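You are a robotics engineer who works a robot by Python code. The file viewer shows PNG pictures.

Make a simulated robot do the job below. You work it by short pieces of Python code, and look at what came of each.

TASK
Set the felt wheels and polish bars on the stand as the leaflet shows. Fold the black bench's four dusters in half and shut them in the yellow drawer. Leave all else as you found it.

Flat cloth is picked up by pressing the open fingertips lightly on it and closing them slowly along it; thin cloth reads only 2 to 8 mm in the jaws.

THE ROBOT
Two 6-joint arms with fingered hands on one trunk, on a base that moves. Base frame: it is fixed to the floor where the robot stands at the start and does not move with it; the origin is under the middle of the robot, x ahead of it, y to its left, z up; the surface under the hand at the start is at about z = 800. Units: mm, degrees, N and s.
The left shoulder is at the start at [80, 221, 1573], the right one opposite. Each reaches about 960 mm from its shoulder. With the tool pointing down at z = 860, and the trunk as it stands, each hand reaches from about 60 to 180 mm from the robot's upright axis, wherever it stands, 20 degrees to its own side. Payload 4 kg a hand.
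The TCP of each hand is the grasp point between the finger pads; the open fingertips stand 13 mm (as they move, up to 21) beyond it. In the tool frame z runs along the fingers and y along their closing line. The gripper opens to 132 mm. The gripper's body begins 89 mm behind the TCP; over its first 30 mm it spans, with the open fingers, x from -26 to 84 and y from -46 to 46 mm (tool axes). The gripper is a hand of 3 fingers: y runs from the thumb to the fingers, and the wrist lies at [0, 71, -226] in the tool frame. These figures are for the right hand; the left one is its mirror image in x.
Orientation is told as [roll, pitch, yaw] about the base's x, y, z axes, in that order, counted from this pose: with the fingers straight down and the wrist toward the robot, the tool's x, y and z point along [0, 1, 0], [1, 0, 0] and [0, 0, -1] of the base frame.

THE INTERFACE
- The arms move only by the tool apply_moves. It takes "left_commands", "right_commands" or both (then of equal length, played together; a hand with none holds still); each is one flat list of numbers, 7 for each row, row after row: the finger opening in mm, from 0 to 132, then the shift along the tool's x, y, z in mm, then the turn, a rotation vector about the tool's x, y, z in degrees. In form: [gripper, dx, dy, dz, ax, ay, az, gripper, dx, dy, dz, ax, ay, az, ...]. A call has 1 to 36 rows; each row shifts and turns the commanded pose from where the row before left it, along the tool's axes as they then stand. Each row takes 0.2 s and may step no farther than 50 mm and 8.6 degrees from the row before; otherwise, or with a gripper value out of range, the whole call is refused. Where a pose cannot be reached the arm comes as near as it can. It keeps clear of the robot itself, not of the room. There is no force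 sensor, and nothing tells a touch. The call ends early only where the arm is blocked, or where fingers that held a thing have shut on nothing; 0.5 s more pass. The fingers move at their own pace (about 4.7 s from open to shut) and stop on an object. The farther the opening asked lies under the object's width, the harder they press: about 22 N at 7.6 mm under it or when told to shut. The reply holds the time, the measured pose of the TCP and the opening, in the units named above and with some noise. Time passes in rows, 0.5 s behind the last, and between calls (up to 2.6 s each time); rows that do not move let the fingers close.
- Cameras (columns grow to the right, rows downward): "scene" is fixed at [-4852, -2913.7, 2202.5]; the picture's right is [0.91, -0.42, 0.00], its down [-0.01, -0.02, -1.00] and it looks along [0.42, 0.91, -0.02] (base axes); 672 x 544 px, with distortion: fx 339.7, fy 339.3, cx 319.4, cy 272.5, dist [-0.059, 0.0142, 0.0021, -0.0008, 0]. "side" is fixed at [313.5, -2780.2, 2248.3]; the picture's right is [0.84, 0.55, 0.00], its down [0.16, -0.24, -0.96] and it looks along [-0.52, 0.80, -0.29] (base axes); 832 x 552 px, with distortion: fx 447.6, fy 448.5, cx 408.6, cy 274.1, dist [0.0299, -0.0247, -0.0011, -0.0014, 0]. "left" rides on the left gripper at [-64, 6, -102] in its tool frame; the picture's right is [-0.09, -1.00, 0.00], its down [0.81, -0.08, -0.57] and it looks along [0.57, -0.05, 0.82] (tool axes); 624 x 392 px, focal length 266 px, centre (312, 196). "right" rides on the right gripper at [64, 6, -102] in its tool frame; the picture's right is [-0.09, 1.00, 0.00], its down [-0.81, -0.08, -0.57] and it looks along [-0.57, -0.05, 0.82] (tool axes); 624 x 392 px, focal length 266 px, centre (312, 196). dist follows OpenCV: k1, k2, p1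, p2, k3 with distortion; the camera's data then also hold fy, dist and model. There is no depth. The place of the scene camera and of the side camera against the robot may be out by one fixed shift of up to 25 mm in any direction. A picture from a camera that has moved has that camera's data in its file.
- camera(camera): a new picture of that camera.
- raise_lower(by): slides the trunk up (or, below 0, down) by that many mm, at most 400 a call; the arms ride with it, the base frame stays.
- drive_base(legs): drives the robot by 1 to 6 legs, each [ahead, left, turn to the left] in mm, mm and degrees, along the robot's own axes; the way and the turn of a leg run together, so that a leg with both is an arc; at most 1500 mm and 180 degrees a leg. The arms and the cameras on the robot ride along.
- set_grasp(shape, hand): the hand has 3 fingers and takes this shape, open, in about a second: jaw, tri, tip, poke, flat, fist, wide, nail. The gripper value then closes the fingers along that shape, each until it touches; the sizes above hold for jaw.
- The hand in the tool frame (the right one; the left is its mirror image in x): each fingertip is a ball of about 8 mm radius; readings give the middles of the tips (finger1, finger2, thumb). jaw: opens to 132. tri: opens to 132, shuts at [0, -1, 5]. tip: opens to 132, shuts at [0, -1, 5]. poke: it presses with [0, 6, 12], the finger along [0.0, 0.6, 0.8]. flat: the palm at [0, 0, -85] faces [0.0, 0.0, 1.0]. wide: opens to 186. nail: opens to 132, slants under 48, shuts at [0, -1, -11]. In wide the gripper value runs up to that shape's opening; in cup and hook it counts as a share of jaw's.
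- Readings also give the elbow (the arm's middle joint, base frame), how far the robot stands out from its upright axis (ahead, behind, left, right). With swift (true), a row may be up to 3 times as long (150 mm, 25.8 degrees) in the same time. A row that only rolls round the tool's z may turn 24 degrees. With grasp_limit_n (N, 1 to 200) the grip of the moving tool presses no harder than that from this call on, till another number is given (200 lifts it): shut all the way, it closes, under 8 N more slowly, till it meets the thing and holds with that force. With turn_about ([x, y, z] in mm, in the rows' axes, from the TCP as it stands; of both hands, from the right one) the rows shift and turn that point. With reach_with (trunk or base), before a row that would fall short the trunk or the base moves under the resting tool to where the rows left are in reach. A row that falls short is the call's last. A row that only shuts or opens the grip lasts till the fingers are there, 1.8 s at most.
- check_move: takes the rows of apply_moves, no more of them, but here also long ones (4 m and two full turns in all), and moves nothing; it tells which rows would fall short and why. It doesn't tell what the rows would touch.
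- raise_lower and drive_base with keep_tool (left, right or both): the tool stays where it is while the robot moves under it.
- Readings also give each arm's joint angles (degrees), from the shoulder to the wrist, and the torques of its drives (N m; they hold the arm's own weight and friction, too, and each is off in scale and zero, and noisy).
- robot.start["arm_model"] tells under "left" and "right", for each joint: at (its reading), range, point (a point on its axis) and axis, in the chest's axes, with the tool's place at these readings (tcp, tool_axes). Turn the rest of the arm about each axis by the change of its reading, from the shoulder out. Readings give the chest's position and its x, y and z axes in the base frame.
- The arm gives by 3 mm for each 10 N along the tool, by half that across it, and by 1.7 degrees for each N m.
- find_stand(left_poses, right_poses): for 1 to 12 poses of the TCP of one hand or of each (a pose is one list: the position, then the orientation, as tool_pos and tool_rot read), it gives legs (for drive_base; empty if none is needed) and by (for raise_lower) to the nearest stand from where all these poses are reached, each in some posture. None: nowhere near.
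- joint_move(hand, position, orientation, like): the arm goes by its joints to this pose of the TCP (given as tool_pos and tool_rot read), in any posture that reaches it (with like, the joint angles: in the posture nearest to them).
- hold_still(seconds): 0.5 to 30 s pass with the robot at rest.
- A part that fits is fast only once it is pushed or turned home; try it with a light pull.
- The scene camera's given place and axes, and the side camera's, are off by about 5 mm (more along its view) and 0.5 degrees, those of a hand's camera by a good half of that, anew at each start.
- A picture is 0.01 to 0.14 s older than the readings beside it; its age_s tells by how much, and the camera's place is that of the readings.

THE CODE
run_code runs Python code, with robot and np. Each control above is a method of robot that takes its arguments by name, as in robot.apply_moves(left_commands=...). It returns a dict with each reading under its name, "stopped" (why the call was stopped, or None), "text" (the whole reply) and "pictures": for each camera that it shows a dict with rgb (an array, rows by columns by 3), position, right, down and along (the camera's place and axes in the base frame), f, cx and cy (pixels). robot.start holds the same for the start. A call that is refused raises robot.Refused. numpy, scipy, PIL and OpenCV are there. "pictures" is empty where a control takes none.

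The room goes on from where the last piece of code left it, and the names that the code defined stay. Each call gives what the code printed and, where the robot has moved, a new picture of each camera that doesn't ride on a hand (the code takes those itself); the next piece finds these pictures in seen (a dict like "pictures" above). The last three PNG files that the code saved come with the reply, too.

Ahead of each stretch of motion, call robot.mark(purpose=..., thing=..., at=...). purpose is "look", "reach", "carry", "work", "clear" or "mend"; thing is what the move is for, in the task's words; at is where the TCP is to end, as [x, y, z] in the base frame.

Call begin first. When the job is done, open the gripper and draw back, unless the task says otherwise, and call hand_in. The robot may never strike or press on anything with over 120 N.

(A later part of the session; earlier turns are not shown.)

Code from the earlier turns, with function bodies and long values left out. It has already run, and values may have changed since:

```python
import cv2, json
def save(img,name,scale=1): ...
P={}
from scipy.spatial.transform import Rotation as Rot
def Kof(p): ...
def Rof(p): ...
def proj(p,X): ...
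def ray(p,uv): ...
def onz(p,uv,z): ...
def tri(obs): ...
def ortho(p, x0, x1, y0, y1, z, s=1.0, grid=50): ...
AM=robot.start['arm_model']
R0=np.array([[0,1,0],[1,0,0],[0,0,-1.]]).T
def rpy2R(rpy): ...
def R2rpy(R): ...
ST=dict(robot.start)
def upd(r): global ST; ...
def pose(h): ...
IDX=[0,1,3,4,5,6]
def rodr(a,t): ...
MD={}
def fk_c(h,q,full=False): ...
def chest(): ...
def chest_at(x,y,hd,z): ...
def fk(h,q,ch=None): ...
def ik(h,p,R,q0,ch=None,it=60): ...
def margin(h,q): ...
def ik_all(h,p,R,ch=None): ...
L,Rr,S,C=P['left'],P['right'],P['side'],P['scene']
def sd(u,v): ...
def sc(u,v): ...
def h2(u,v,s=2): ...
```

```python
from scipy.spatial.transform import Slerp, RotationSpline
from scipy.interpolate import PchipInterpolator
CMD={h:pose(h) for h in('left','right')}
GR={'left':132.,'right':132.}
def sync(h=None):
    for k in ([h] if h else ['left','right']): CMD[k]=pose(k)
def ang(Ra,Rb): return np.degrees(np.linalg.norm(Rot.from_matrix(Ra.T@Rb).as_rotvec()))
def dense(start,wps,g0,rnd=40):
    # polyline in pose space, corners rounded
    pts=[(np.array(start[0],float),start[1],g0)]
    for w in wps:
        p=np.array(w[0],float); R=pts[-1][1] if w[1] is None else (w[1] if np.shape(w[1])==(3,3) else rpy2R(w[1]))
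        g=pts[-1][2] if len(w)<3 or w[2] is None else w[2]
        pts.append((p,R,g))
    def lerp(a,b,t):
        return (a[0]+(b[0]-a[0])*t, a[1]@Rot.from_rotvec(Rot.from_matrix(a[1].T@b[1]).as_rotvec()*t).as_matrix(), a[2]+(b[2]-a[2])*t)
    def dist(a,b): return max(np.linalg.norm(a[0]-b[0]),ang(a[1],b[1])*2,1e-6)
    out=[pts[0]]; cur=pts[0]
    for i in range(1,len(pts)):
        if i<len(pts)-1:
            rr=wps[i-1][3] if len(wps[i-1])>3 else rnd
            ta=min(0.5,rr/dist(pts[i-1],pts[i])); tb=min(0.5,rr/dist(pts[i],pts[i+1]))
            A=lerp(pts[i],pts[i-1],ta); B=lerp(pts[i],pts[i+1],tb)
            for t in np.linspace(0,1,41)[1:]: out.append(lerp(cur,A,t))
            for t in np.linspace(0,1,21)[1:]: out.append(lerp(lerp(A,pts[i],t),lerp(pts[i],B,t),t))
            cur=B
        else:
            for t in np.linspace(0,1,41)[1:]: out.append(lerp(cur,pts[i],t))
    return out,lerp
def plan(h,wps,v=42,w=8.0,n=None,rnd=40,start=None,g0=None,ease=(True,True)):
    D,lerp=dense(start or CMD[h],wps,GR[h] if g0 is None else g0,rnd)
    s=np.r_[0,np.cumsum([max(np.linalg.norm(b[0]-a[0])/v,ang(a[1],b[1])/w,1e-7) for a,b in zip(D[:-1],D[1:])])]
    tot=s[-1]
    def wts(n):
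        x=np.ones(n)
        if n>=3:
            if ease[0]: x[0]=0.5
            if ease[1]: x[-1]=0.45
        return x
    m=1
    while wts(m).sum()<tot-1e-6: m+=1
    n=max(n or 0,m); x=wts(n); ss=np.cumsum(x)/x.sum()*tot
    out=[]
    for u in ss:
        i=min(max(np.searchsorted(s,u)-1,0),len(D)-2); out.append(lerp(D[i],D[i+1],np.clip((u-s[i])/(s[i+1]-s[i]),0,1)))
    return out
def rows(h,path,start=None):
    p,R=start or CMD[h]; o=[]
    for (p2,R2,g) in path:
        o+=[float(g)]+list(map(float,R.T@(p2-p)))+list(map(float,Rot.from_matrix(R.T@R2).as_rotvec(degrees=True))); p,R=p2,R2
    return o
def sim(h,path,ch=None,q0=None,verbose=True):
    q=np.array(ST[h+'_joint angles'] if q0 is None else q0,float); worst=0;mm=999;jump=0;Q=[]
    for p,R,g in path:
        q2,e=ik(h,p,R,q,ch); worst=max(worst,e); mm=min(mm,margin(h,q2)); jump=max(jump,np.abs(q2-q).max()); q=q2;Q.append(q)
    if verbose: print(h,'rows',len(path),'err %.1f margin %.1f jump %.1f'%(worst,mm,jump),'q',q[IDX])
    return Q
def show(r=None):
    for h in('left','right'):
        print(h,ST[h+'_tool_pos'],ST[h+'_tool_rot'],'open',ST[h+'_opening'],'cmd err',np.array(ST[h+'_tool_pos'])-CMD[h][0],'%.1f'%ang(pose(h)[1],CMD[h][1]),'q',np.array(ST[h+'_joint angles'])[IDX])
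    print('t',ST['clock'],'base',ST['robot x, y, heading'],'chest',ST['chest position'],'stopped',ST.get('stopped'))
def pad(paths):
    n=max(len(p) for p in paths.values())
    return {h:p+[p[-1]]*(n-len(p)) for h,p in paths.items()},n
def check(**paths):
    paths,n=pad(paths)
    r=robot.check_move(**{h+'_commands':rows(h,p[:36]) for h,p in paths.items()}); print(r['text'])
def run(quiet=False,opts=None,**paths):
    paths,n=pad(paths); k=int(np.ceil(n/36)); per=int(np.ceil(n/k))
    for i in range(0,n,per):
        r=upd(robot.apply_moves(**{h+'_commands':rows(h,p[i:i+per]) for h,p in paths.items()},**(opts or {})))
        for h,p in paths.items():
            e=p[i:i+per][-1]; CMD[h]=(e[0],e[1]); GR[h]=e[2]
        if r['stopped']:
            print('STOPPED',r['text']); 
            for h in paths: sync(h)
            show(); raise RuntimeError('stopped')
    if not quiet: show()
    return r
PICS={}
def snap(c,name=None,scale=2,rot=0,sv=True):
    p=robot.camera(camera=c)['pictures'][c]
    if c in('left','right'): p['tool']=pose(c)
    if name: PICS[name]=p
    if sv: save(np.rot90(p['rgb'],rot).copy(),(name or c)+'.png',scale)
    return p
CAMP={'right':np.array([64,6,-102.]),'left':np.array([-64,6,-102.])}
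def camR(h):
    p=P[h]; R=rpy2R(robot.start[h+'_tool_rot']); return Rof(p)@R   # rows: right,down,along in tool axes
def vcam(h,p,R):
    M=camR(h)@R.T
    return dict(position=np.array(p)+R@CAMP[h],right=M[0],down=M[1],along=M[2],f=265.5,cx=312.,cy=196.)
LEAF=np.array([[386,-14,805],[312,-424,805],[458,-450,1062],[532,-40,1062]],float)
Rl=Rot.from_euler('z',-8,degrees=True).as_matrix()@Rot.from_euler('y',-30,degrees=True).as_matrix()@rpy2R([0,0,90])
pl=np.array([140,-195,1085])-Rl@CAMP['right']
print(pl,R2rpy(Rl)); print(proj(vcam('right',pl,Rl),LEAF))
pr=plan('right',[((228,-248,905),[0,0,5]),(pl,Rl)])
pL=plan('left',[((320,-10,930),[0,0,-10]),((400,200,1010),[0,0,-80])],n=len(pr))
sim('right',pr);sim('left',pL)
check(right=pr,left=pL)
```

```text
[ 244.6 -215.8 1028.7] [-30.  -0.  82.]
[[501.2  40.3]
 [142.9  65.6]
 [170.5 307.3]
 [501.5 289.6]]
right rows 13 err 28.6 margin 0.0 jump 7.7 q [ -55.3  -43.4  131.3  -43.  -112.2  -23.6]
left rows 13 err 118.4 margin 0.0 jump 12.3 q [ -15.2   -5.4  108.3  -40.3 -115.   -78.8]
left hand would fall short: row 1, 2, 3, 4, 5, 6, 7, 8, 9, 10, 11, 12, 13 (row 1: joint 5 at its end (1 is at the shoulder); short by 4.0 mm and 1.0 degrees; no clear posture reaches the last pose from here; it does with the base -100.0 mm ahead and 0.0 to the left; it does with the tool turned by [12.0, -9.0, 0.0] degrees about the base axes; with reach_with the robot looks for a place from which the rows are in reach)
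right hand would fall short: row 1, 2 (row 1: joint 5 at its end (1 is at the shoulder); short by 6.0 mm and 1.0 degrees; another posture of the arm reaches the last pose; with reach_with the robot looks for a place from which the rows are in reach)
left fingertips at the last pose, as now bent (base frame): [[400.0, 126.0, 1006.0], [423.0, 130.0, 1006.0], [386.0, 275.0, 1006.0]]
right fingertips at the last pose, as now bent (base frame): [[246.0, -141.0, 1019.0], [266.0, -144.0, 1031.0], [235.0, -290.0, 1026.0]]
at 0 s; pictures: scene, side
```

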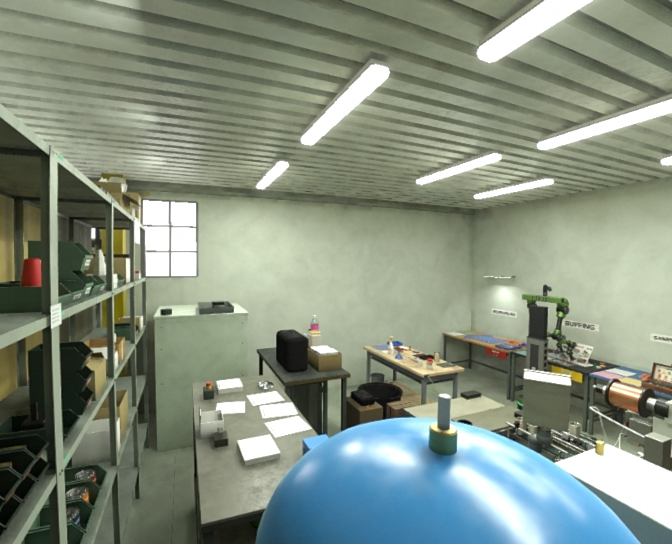

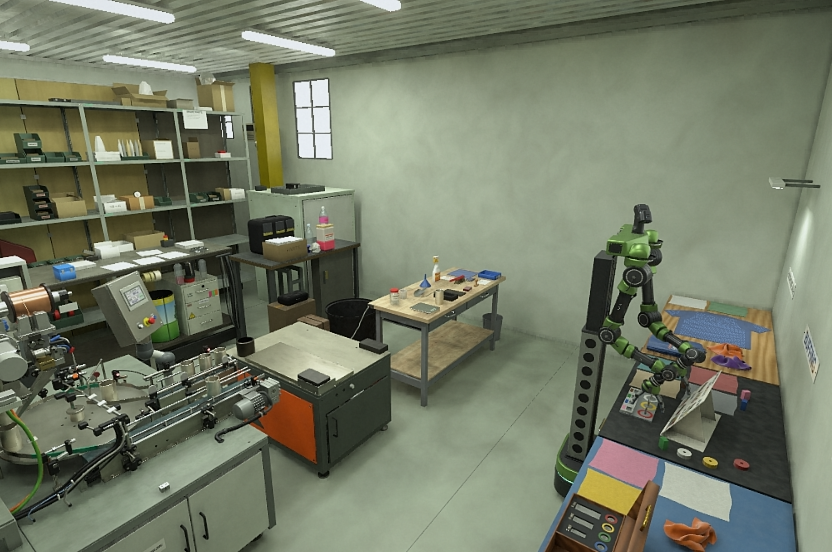

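```python
def lookpose(h,cam,target,roll):
    a=np.array(target,float)-cam; a/=np.linalg.norm(a)
    up=np.array([0,0,1.]); d=up-a*(up@a); d/=np.linalg.norm(d)   # picture down = world up (hand pointing down)
    r=np.cross(d,a); M=np.array([r,d,a]); M=Rot.from_euler('z',roll,degrees=True).as_matrix()@M
    R=M.T@camR(h); return np.array(cam)-R@CAMP[h],R
res=[]
q0=ST['right_joint angles']
for cx in(120,160,200):
  for cy in(-150,-220,-290):
    for cz in(980,1030,1080):
      for roll in(-60,-30,0,30,60):
        p,R=lookpose('right',np.array([cx,cy,cz],float),[422,-232,945],roll)
        q,e=ik('right',p,R,q0)
        if e<1: res.append((margin('right',q),cx,cy,cz,roll,p,R2rpy(R),q[IDX]))
res.sort(key=lambda r:-r[0])
for r in res[:40]: print(*r)
print()
for tgt in [(390,185,900),(390,185,950),(400,150,1000),(450,200,980)]:
    for rpy in ([0,0,0],[0,-20,0],[0,0,-90],[0,-15,-90],[0,0,-135],[0,0,180],[0,0,90]):
        s=ik_all('left',tgt,rpy2R(rpy))
        print(tgt,rpy,[np.round(q[IDX]).astype(int).tolist() for q in s][:3])
```

```text
36.54772727621179 200 -290 980 -60 [ 313.4 -255.   958.8] [-44.2 -55.3  97.4] [  58.6  -29.5  105.6   33.7  -70.4 -132.3]
30.99531499618344 200 -290 1030 -60 [ 306.9 -256.7  985.3] [-25.1 -52.3  82. ] [  50.4  -30.4  116.    19.9  -78.1 -116.8]
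29.255161421788685 160 -290 1030 -60 [ 270.1 -260.3  990.7] [-29.3 -53.3  83.2] [  64.7  -34.2  117.7   23.8  -79.9 -129.7]
27.968788649597457 160 -290 980 -60 [ 275.1 -259.2  961.4] [-46.4 -55.5  97.1] [  73.3  -32.1  106.8   35.1  -76.  -144. ]
27.840801784336335 200 -150 980 -30 [ 312.1 -188.2  957.2] [-47.2 -25.7  69.1] [-49.3 -38.2 112.6 -40.5 -86.3  14.2]
27.31416398055329 200 -220 980 0 [ 317.8 -226.4  955.3] [-45.8   3.9  90.6] [-44.5 -38.7 109.4 -60.8 -84.7 -15.7]
27.11573411857283 200 -220 1030 0 [ 310.2 -226.   981.4] [-33.9   3.   91.4] [-35.2 -38.9 119.6 -53.2 -85.7 -37.5]
26.57949323321013 200 -290 980 -30 [ 313.6 -257.2  956.7] [-46.9 -25.7 103.9] [  46.7  -39.4  113.1   29.4  -39.7 -141. ]
25.542750540529454 200 -220 1030 -60 [ 311.5 -220.8  984.2] [-24.2 -52.1  63.5] [ 34.2 -40.5 120.5  12.7 -63.4 -84.1]
25.49434382911737 200 -220 980 -60 [ 318.6 -221.2  958.3] [-43.7 -55.3  79.3] [  43.1  -40.5  110.3   28.8  -48.2 -104.4]
24.955900694640874 120 -290 1030 -60 [ 232.2 -263.1  995. ] [-32.7 -53.9  84.3] [  82.   -36.2  118.4   25.9  -85.3 -144.8]
24.34661090841469 200 -150 1030 -30 [ 305.7 -185.8  984.4] [-34.6 -25.1  63.7] [-37.  -38.8 122.7 -32.  -89.8  -5.6]
24.035707563953054 200 -290 1030 -30 [ 306.7 -259.   983.3] [-34.  -25.   98.3] [  34.4  -39.5  123.     4.4  -51.6 -115.7]
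23.917243528758597 200 -290 980 30 [ 315.2 -263.   956.7] [-42.5  33.4 114.2] [-43.5 -42.1 100.3 -90.6 -76.2 -24.2]
22.888846071731777 200 -220 1030 -30 [ 310.6 -223.   982.1] [-33.3 -25.   80.3] [ -1.9 -42.7 124.1 -26.3 -61.8 -51.4]
22.848353136763492 200 -290 1080 -60 [ 297.6 -259.1 1016.3] [-11.2 -47.5  71.3] [  43.8  -29.4  124.2    9.9  -89.9 -106.9]
22.274168342857244 160 -220 980 -60 [ 279.1 -220.2  961.1] [-46.1 -55.4  81.7] [  68.3  -43.7  110.9   36.9  -58.8 -132. ]
21.75511003451195 200 -220 980 -30 [ 318.1 -223.4  956.1] [-46.6 -25.7  86. ] [ -4.  -44.2 114.5 -38.2 -43.4 -33.4]
21.41408949566126 160 -150 1030 -30 [ 269.2 -181.   989.4] [-37.4 -25.3  67.8] [-54.3 -43.8 124.2 -31.9 -93.6   9.1]
21.128941590374083 160 -290 1030 -30 [ 269.9 -262.6  988.6] [-37.  -25.3  97.5] [  51.8  -44.9  124.6   17.9  -49.4 -136.6]
20.808677353128843 200 -290 1030 30 [ 308.3 -264.9  983.3] [-29.1  30.7 121.3] [-36.1 -45.2 112.9 -82.8 -68.4 -45.7]
20.756029969823288 200 -290 1030 60 [ 309.6 -266.8  985.4] [-10.9  55.7 144.7] [-64.3 -41.   99.1 -94.6 -94.2 -52.1]
20.64628562485293 200 -290 980 0 [ 314.3 -260.2  955.9] [-46.1   3.9 108.4] [ 13.8 -45.4 111.1 -69.8 -17.3 -46.4]
20.522157085544535 200 -150 980 -60 [ 313.1 -186.2  959.4] [-44.6 -55.4  62.9] [-26.5 -45.5 111.4 -32.3 -46.   16.3]
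20.367332936020624 160 -220 1030 -60 [ 273.7 -220.   990. ] [-28.7 -53.1  67.6] [  52.8  -45.6  121.9   20.8  -63.1 -106.5]
20.250150581099014 200 -290 1030 0 [ 307.2 -262.   982.5] [-34.5   3.1 109.1] [  4.7 -45.7 121.8 -46.8 -37.5 -73.6]
20.23950317937725 160 -290 1080 -60 [ 262.6 -261.9 1023.2] [-16.  -49.5  72.7] [  57.1  -34.5  126.8   14.1  -88.1 -118.5]
20.238161343444077 160 -150 980 -30 [ 274.3 -182.6  959.6] [-48.4 -25.8  72.5] [-69.4 -41.5 113.5 -36.4 -94.8  29. ]
20.236359252090374 200 -290 1080 60 [ 300.3 -269.2 1016.3] [  0.8  48.5 154. ] [-60.6 -45.8 112.3 -89.8 -86.8 -67.1]
19.55554501942808 200 -150 1030 -60 [ 307.2 -184.   986.4] [-25.9 -52.5  47.7] [-12.  -46.4 122.2 -12.4 -57.3 -11.7]
19.367440288712146 200 -290 1080 30 [ 298.6 -267.4 1014.4] [-18.2  27.3 126.6] [-31.8 -46.6 123.4 -73.  -67.3 -66.5]
19.26978545077229 200 -220 1080 0 [ 299.6 -225.4 1012.3] [-23.5   2.2  91.8] [-29.2 -37.2 127.7 -47.3 -92.4 -55.6]
19.080945407599444 160 -220 1030 0 [ 272.6 -225.2  987.1] [-36.8   3.2  91.7] [-52.8 -44.1 121.1 -51.8 -95.9 -22.5]
18.918747913824973 120 -290 1080 -60 [ 226.1 -264.3 1028.8] [-20.1 -50.9  74.3] [  74.2  -37.7  128.1   17.7  -90.  -134. ]
18.432750528731674 200 -220 1080 -60 [ 301.5 -220.3 1014.9] [-10.2 -47.   52.8] [ 28.8 -38.6 128.6   5.4 -81.3 -75. ]
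17.949358654144383 120 -220 1030 -60 [ 235.2 -219.3  994.5] [-32.3 -53.9  70.8] [  86.1  -48.1  122.2   26.7  -74.1 -140.3]
16.77274720500668 160 -220 1080 0 [ 264.2 -224.8 1019.5] [-27.6   2.5  92.1] [-42.9 -44.1 130.2 -48.3 -97.3 -41.1]
16.66030047287262 200 -290 1080 0 [ 297.5 -264.6 1013.7] [-24.3   2.2 109.5] [  0.3 -44.3 130.3 -39.5 -55.2 -87.2]
16.496172464223598 160 -150 980 -60 [ 275.2 -180.6  961.8] [-46.7 -55.5  67.5] [-65.6 -49.5 111.8 -38.7 -62.5  52.3]
16.359101830425146 200 -290 1080 -30 [ 297.1 -261.5 1014.4] [-23.  -23.5  93.8] [  26.3  -37.5  130.6   -7.2  -68.7 -106.6]

(390, 185, 900) [0, 0, 0] []
(390, 185, 900) [0, -20, 0] [[-7, -11, 97, 2, -106, 7]]
(390, 185, 900) [0, 0, -90] [[-19, -7, 92, -38, -98, -72], [-19, -7, 92, 142, 98, 108]]
(390, 185, 900) [0, -15, -90] [[-8, -10, 96, -25, -90, -81], [-8, -10, 96, 155, 90, 99]]
(390, 185, 900) [0, 0, -135] [[-18, -15, 99, -38, -68, -107], [-18, -15, 99, 142, 68, 73]]
(390, 185, 900) [0, 0, 180] [[-9, -20, 103, -8, -43, -168]]
(390, 185, 900) [0, 0, 90] [[6, -10, 94, 40, -90, 81], [6, -10, 94, -140, 90, -99]]
(390, 185, 950) [0, 0, 0] []
(390, 185, 950) [0, -20, 0] [[-7, -12, 107, 3, -114, 7]]
(390, 185, 950) [0, 0, -90] [[-19, -8, 101, -39, -104, -77], [-19, -8, 101, 141, 104, 103]]
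(390, 185, 950) [0, -15, -90] [[-8, -10, 105, -25, -98, -84], [-8, -10, 105, 155, 98, 96]]
(390, 185, 950) [0, 0, -135] [[-18, -16, 108, -37, -75, -112], [-18, -16, 108, 143, 75, 68]]
(390, 185, 950) [0, 0, 180] [[-9, -21, 112, -7, -51, -169]]
(390, 185, 950) [0, 0, 90] [[6, -11, 103, 40, -96, 87], [6, -11, 103, -140, 96, -93]]
(400, 150, 1000) [0, 0, 0] []
(400, 150, 1000) [0, -20, 0] []
(400, 150, 1000) [0, 0, -90] [[-24, -5, 106, -40, -114, -79], [-24, -5, 106, 140, 114, 101]]
(400, 150, 1000) [0, -15, -90] [[-14, -8, 111, -25, -108, -83], [-14, -8, 111, 155, 108, 97]]
(400, 150, 1000) [0, 0, -135] [[-24, -13, 114, -37, -85, -113], [-24, -13, 114, 143, 85, 67]]
(400, 150, 1000) [0, 0, 180] [[-16, -19, 118, -12, -61, -162]]
(400, 150, 1000) [0, 0, 90] [[0, -9, 110, 41, -99, 97], [0, -9, 110, -139, 99, -83]]
(450, 200, 980) [0, 0, 0] []
(450, 200, 980) [0, -20, 0] []
(450, 200, 980) [0, 0, -90] [[-14, 0, 98, -40, -105, -84], [-14, 0, 98, 140, 105, 96]]
(450, 200, 980) [0, -15, -90] [[-5, -2, 101, -25, -101, -90], [-5, -2, 101, 155, 101, 90]]
(450, 200, 980) [0, 0, -135] [[-12, -8, 106, -34, -76, -121], [-12, -8, 106, 146, 76, 59]]
(450, 200, 980) [0, 0, 180] []
(450, 200, 980) [0, 0, 90] [[8, -1, 99, 40, -101, 89], [8, -1, 99, -140, 101, -91]]
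at 0 s; pictures: none, as the robot has not moved
```

```python
pl,Rl=lookpose('right',np.array([155,-215,1035.]),[422,-232,935],-10)
print(pl,R2rpy(Rl), proj(vcam('right',pl,Rl),LEAF))
pr=plan('right',[((232,-249,900),[0,-12,8]),(pl,Rl)])
pL=plan('left',[((318,0,920),[0,-12,-8]),((370,170,975),[0,-15,-95])],n=len(pr))
pr=plan('right',[((232,-249,900),[0,-12,8]),(pl,Rl)],n=len(pL))
Qr=sim('right',pr);Ql=sim('left',pL)
for a,b in zip(Qr,Ql): print(a[IDX],b[IDX])
r=robot.check_move(left_commands=rows('left',pL),right_commands=rows('right',pr)); print(r['text'])
```

```text
[ 265.5 -221.   987.3] [-34.7  -6.3  87.3] [[487.3  33.2]
 [ 65.4  64.1]
 [138.3 354.4]
 [489.4 288.9]]
right rows 14 err 0.0 margin 2.7 jump 7.7 q [-43.1 -46.4 124.5 -45.3 -87.7 -23.6]
left rows 14 err 25.5 margin 0.0 jump 11.6 q [ -11.8  -13.2  111.5  -25.3 -100.5  -87.4]
[   7.6  -22.8   98.6   -6.1 -112.3  -10.1] [ -40.2    4.7   79.9   23.8 -113.2   41.8]
[   7.2  -27.4  106.3   -7.6 -109.5  -14.1] [ -40.2   -2.    90.3   18.1 -114.    36.5]
[   4.1  -30.3  110.9  -10.  -106.8  -16.6] [ -38.9   -5.4   95.4   12.9 -115.    27.2]
[  -0.   -32.4  113.8  -12.8 -104.5  -18. ] [ -36.9   -7.2   98.3    8.  -115.    16.7]
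[  -4.7  -34.1  115.9  -15.7 -102.5  -18.9] [ -34.7   -8.2  100.2    3.  -115.     5.5]
[  -9.6  -35.6  117.5  -18.9 -100.6  -19.5] [ -32.4   -9.1  101.9   -2.2 -115.    -5.9]
[-14.5 -37.  119.  -22.2 -98.8 -19.9] [ -30.    -9.9  103.4   -7.2 -115.   -17.5]
[-19.4 -38.5 120.2 -25.5 -97.1 -20.4] [ -27.5  -10.7  104.9  -12.  -115.   -29. ]
[-24.2 -39.9 121.3 -29.  -95.4 -20.8] [ -24.9  -11.4  106.3  -16.2 -115.   -40.3]
[-28.9 -41.3 122.2 -32.5 -93.8 -21.2] [ -22.2  -12.   107.6  -19.7 -113.3  -51.4]
[-33.4 -42.8 123.  -36.1 -92.1 -21.7] [ -19.3  -12.5  108.9  -22.4 -110.   -62.1]
[-37.6 -44.2 123.7 -39.8 -90.4 -22.4] [ -16.3  -12.9  110.1  -24.2 -106.2  -72.6]
[-41.5 -45.7 124.3 -43.6 -88.6 -23.2] [ -13.3  -13.1  111.1  -25.1 -102.3  -82.8]
[-43.1 -46.4 124.5 -45.3 -87.7 -23.6] [ -11.8  -13.2  111.5  -25.3 -100.5  -87.4]
left hand would fall short: row 4, 5, 6, 7, 8, 9 (row 4: joint 5 at its end (1 is at the shoulder); short by 20.0 mm and 8.0 degrees; another posture of the arm reaches the last pose; with reach_with the robot looks for a place from which the rows are in reach)
left fingertips at the last pose, as now bent (base frame): [[351.0, 99.0, 990.0], [374.0, 97.0, 990.0], [375.0, 242.0, 952.0]]
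right fingertips at the last pose, as now bent (base frame): [[261.0, -146.0, 985.0], [281.0, -148.0, 999.0], [263.0, -295.0, 977.0]]
at 0 s; pictures: scene, side
```

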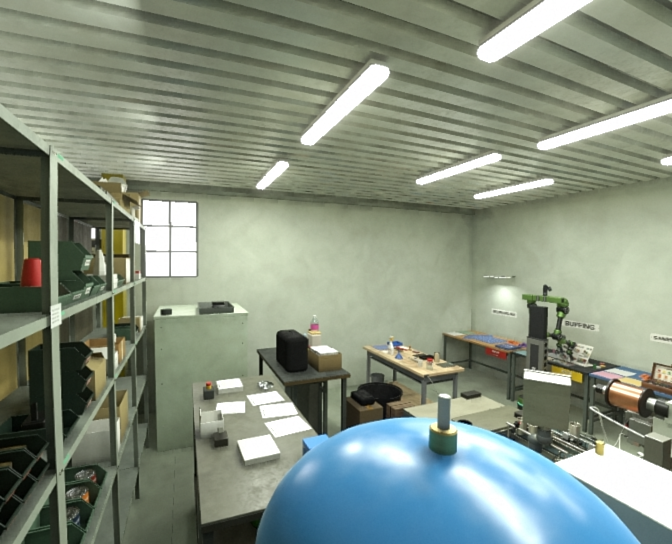

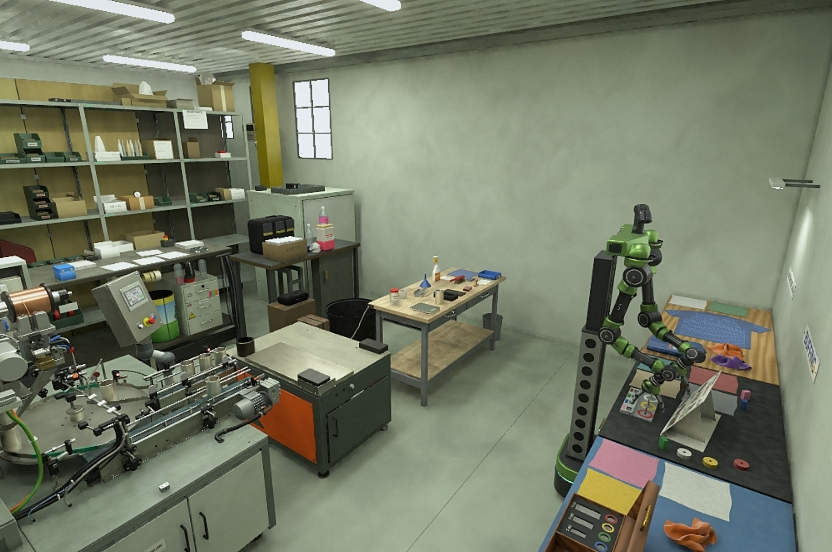

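```python
def hand_spheres(h,g):
    sx=1 if h=='right' else -1; a=g/2+8.5; S_=[]
    for x,s in((12,1),(-12,1),(0,-1)):
        mid=max(a*0.75+8,34)
        for t in np.linspace(0,1,4): S_.append((x,s*(a+(mid-a)*t),5-55*t,8+5*t))
        for t in np.linspace(0.33,1,3): S_.append((x,s*(mid+(34-mid)*t),-50-40*t,13))
    for y in(-20,0,20):
        for z in(-112,): S_.append((0,y,z,30))
    S_+= [(sx*62,6,-106,23),(sx*40,6,-110,22),(0,10,-145,40),(0,30,-177,40),(0,71,-226,58)]
    return np.array(S_,float)
def box(c,half,R=np.eye(3)): return (np.array(c,float),np.array(half,float),R)
def Rz(a): return Rot.from_euler('z',a,degrees=True).as_matrix()
def Ry(a): return Rot.from_euler('y',a,degrees=True).as_matrix()
def Rx(a): return Rot.from_euler('x',a,degrees=True).as_matrix()
OB={'table':box((470,-60,780),(392,1600,20),Rz(-3)),
    'leaf':box((422,-232,933),(3,210,150),Rz(-10.2)@Ry(30)),
    'easel':box((465,-240,870),(45,140,70),Rz(-10.2)),
    'stand':box((185,-175,812),(88,150,12),Rz(-3)),
    'pegW':box((231,-87,828),(5,5,28)),'pegY':box((229,-180,828),(5,5,28)),'pegR':box((227,-273,828),(5,5,28)),
    'brown':box((392,183,828),(13,19,28)),'green':box((332,-530,828),(13,19,28)),'blue':box((680,80,828),(13,19,28)),'pink':box((692,218,828),(19,19,28)),
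    'wall':box((900,-60,1000),(45,2500,1000),Rz(-3))}
def clearance(h,path,Q=None,ch=None,skip=(),extra=None):
    best={}
    for i,(p,R,g) in enumerate(path):
        Sp=hand_spheres(h,g)
        if extra is not None: Sp=np.vstack([Sp,extra])
        X=Sp[:,:3]@R.T+p; r=Sp[:,3]
        if Q is not None:
            pts=fk(h,Q[i],ch)[2]
            ex=np.array([pts[2]+(pts[3]-pts[2])*t for t in(0,.5)]+[pts[3]+(pts[4]-pts[3])*t for t in(0,.25,.5,.75)])
            X=np.vstack([X,ex]); r=np.r_[r,[65,55,50,45,42,42]]
        for k,(c,hf,B) in OB.items():
            if k in skip: continue
            l=np.abs((X-c)@B)-hf; d=np.linalg.norm(np.maximum(l,0),axis=1)+np.minimum(l.max(1),0)-r
            if k not in best or d.min()<best[k][0]: best[k]=(round(float(d.min())),i,int(d.argmin()))
    return {k:v for k,v in sorted(best.items(),key=lambda kv:kv[1][0]) if v[0]<60}
def jway(h,qa,qb,n=6,ch=None,g=None):
    return [fk(h,np.array(qa)+(np.array(qb)-np.array(qa))*t,ch)[:2]+(g,) for t in np.linspace(0,1,n+1)[1:-1]]
q0=np.array(ST['left_joint angles']); tgt=(np.array([370,170,975.]),rpy2R([0,-15,-95]))
q1,e=ik('left',*tgt,[-12,-13,0,111,-25,-100,-87])
wl=jway('left',q0,q1,5)+[tgt]
for w in wl: print(w[0],R2rpy(w[1]))
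pL=plan('left',wl); pr=plan('right',[((232,-249,900),[0,-12,8]),(pl,Rl)],n=len(pL))
Qr=sim('right',pr);Ql=sim('left',pL)
print(clearance('left',pL,Ql),clearance('right',pr,Qr))
print(min(np.linalg.norm(a[0]-b[0]) for a,b in zip(pL,pr)))
```

```text
[379.9 -31.7 903.7] [ -8.4 -11.6 -15.4]
[404.9  -0.2 918.8] [ -9.3 -21.7 -33.5]
[410.   43.4 936.4] [ -4.3 -26.3 -55. ]
[397.4 100.2 954.1] [  0.7 -23.4 -76.7]
[370. 170. 975.] [  0. -15. -95.]
right rows 14 err 0.0 margin 2.7 jump 7.7 q [-43.1 -46.4 124.5 -45.3 -87.7 -23.6]
left rows 14 err 0.0 margin 2.5 jump 10.4 q [ -11.8  -13.2  111.5  -25.3 -100.5  -87.4]
{'leaf': (-10, 4, 7), 'easel': (23, 2, 7), 'pegW': (53, 0, 14), 'brown': (53, 9, 14), 'stand': (56, 1, 14)} {'stand': (22, 0, 14), 'table': (46, 0, 14), 'leaf': (48, 0, 7), 'pegR': (52, 4, 14)}
233.62818608228972
at 0 s; pictures: none, as the robot has not moved
```

```python
wl=[((322,5,908),[-8,-12,-12]),((345,70,938),[-6,-25,-45]),tgt]
pL=plan('left',wl); pr=plan('right',[((232,-249,900),[0,-12,8]),(pl,Rl)],n=len(pL))
Qr=sim('right',pr);Ql=sim('left',pL)
cl=clearance('left',pL,Ql);print(cl)
t=robot.check_move(left_commands=rows('left',pL),right_commands=rows('right',pr))['text'];print(t)
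if 'fall short' not in t and min(v[0] for v in cl.values())>8:
    robot.mark(purpose='look',thing='leaflet',at=list(map(float,pl)))
    run(left=pL,right=pr)
    snap('right','r1',2.5,2); snap('left','l1',2,2)
```

```text
right rows 14 err 0.0 margin 2.7 jump 7.7 q [-43.1 -46.4 124.5 -45.3 -87.7 -23.6]
left rows 14 err 0.0 margin 2.2 jump 11.2 q [ -11.8  -13.2  111.5  -25.3 -100.5  -87.4]
{'leaf': (11, 0, 7), 'easel': (45, 0, 7), 'pegW': (53, 0, 14), 'stand': (59, 0, 14)}
every row is in reach
left fingertips at the last pose, as now bent (base frame): [[351.0, 99.0, 990.0], [374.0, 97.0, 990.0], [375.0, 242.0, 952.0]]
right fingertips at the last pose, as now bent (base frame): [[261.0, -146.0, 985.0], [281.0, -148.0, 999.0], [263.0, -295.0, 977.0]]
left [369.2, 170.9, 974.7] [0.0, -14.9, -94.8] open 132.0 cmd err [-0.8  0.9 -0.3] 0.2 q [ -11.7  -13.4  111.7  -25.3 -100.4  -87.3]
right [265.3, -220.5, 988.1] [-34.9, -6.6, 87.5] open 132.0 cmd err [-0.2  0.5  0.8] 0.4 q [-43.8 -46.6 124.8 -45.2 -87.8 -23.1]
t 3.4 base [4.7, -2.0, -0.1] chest [0.8, -0.7, 1572.6] stopped None
at 3 s; pictures: scene, side, r1.png, l1.png
```

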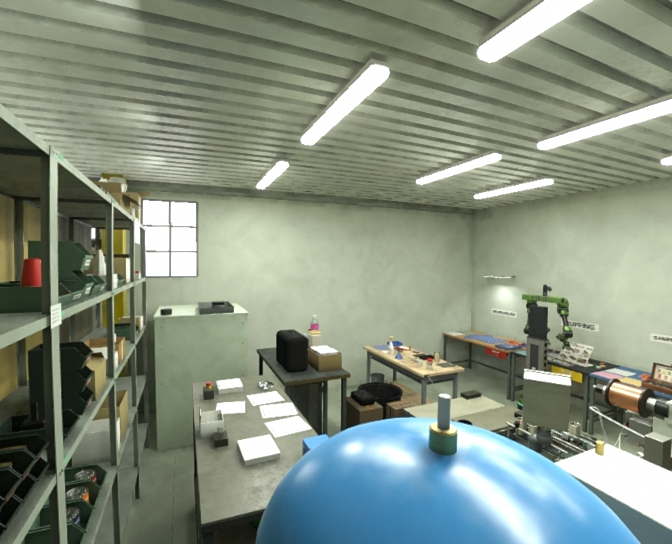

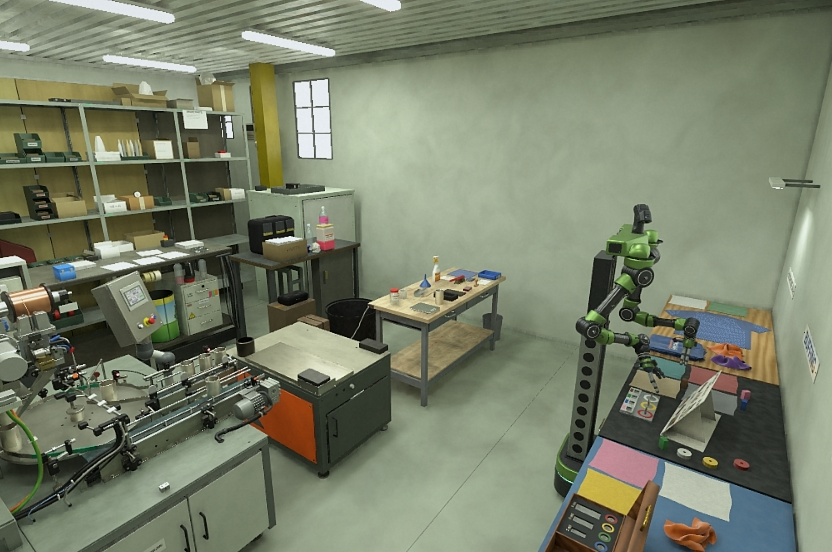

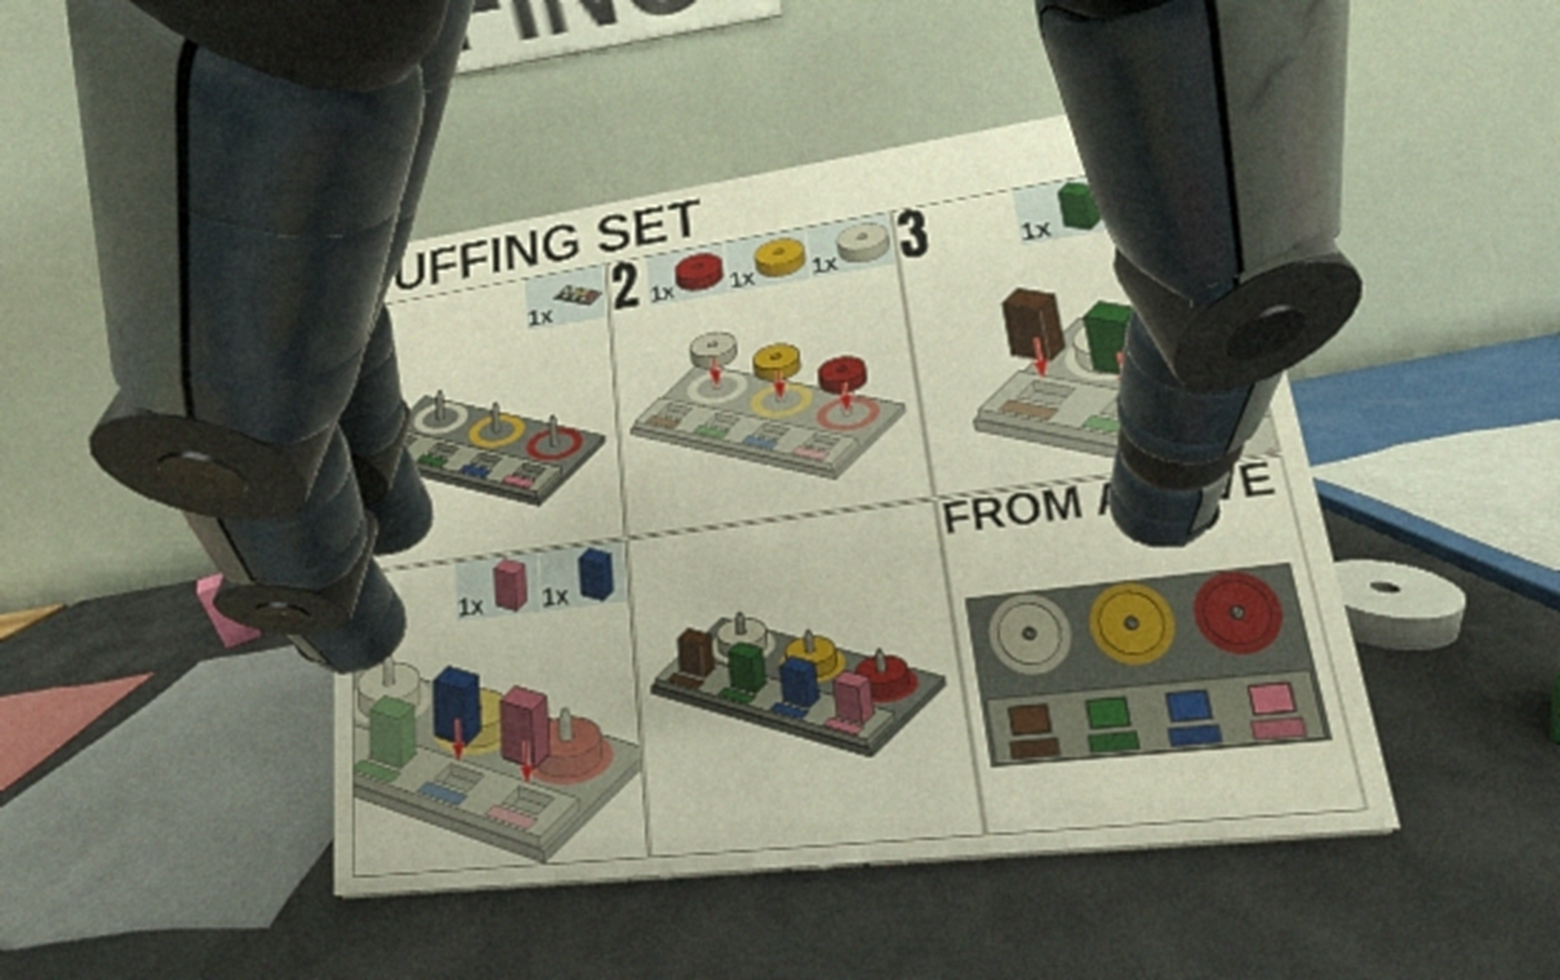

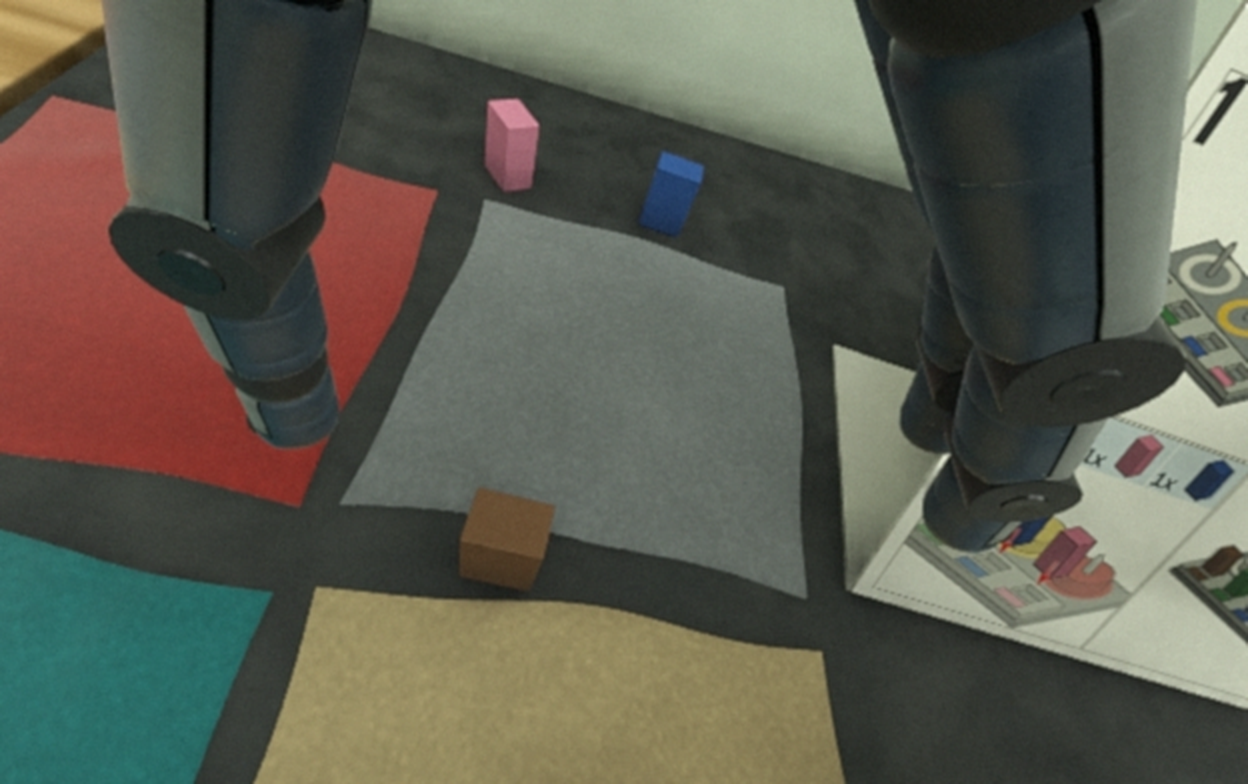

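```python
for h in('left','right'):
    P[h]['tool']=(np.array(robot.start[h+'_tool_pos']),rpy2R(robot.start[h+'_tool_rot']))
PICS['l0']=P['left'];PICS['r0']=P['right']
def rp(u,v,s=2): # pixel in a 180-rotated, scaled picture -> raw
    a=h2(u,v,s); return (623-a[0],391-a[1])
l0,l1,r0,r1=PICS['l0'],PICS['l1'],PICS['r0'],PICS['r1']
for n,a,b in [('tan c1',(567,372),(822,652)),('tan c2',(538,659),(316,588)),('grey c',(505,372),(806,598)),('teal c',(541,673),(272,593)),('leafBL',(492,322),(847,590)),
              ('brown top1',(469,665),(554,506)),('brown top2',(514,669),(544,558)),('brown top3',(509,698),(460,542)),('brown top4',(466,694),(478,488))]:
    print(n,*tri([(l0,h2(*a)),(l1,rp(*b))]))
print('leafBL',*tri([(l0,h2(492,322)),(l1,rp(847,590)),(r1,rp(335,895,2.5))]))
print('leafBR',*tri([(r0,h2(827,605)),(r1,rp(1399,827,2.5))]))
print('grey c',*tri([(l0,h2(505,372)),(l1,rp(806,598)),(r1,rp(270,928,2.5))]))
print('white hole',[onz(r1,rp(1386,588,2.5),z) for z in(815,820)])
S1=snap('side','s1',sv=False)
acc=np.mean([robot.camera(camera='side')['pictures']['side']['rgb'].astype(float) for i in range(8)],0)
S1['rgb']=acc.round().astype(np.uint8)
save(S1['rgb'][370:490,610:790],'a.png',8)
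save(ortho(r0,60,320,-400,-150,808,4,10),'b.png')
save(ortho(l0,60,320,-170,30,808,4,10),'c.png')
```

```text
tan c1 [353.   12.1 797.7] [array([ 3.2, -0.1]), array([0.5, 3. ])]
tan c2 [368.3 267.5 792.3] [array([ 1.4, -0.3]), array([-0.5,  2.4])]
grey c [380.8  15.1 796.7] [array([ 3.4, -0.3]), array([0.2, 2.8])]
teal c [365.3 284.3 793.7] [array([ 1.8, -0.3]), array([-0.8,  3.2])]
leafBL [385.6 -11.  799.1] [array([ 2.7, -0.2]), array([0.2, 2. ])]
brown top1 [397.2 168.1 849.8] [array([ 1.9, -0.6]), array([-0.3,  2.2])]
brown top2 [373.7 170.5 849.8] [array([ 1.6, -0.4]), array([-0.2,  2.1])]
brown top3 [377.7 205.2 848.7] [array([ 1.5, -0.4]), array([-0.3,  2.2])]
brown top4 [401.8 201.8 849. ] [array([ 1.6, -0.6]), array([-0.3,  2. ])]
leafBL [385.9 -10.2 803.7] [array([1.3, 3.3]), array([-1.5,  3.3]), array([-1. , -3.7])]
leafBR [ 311.3 -421.8  804.2] [array([-0., -0.]), array([0., 0.])]
grey c [381.   15.7 800.2] [array([2.5, 2.5]), array([-0.9,  3.8]), array([-1. , -2.8])]
white hole [array([ 424.2, -534.1,  815. ]), array([ 418.1, -526.8,  820. ])]
at 3 s; pictures: a.png, b.png, c.png
```

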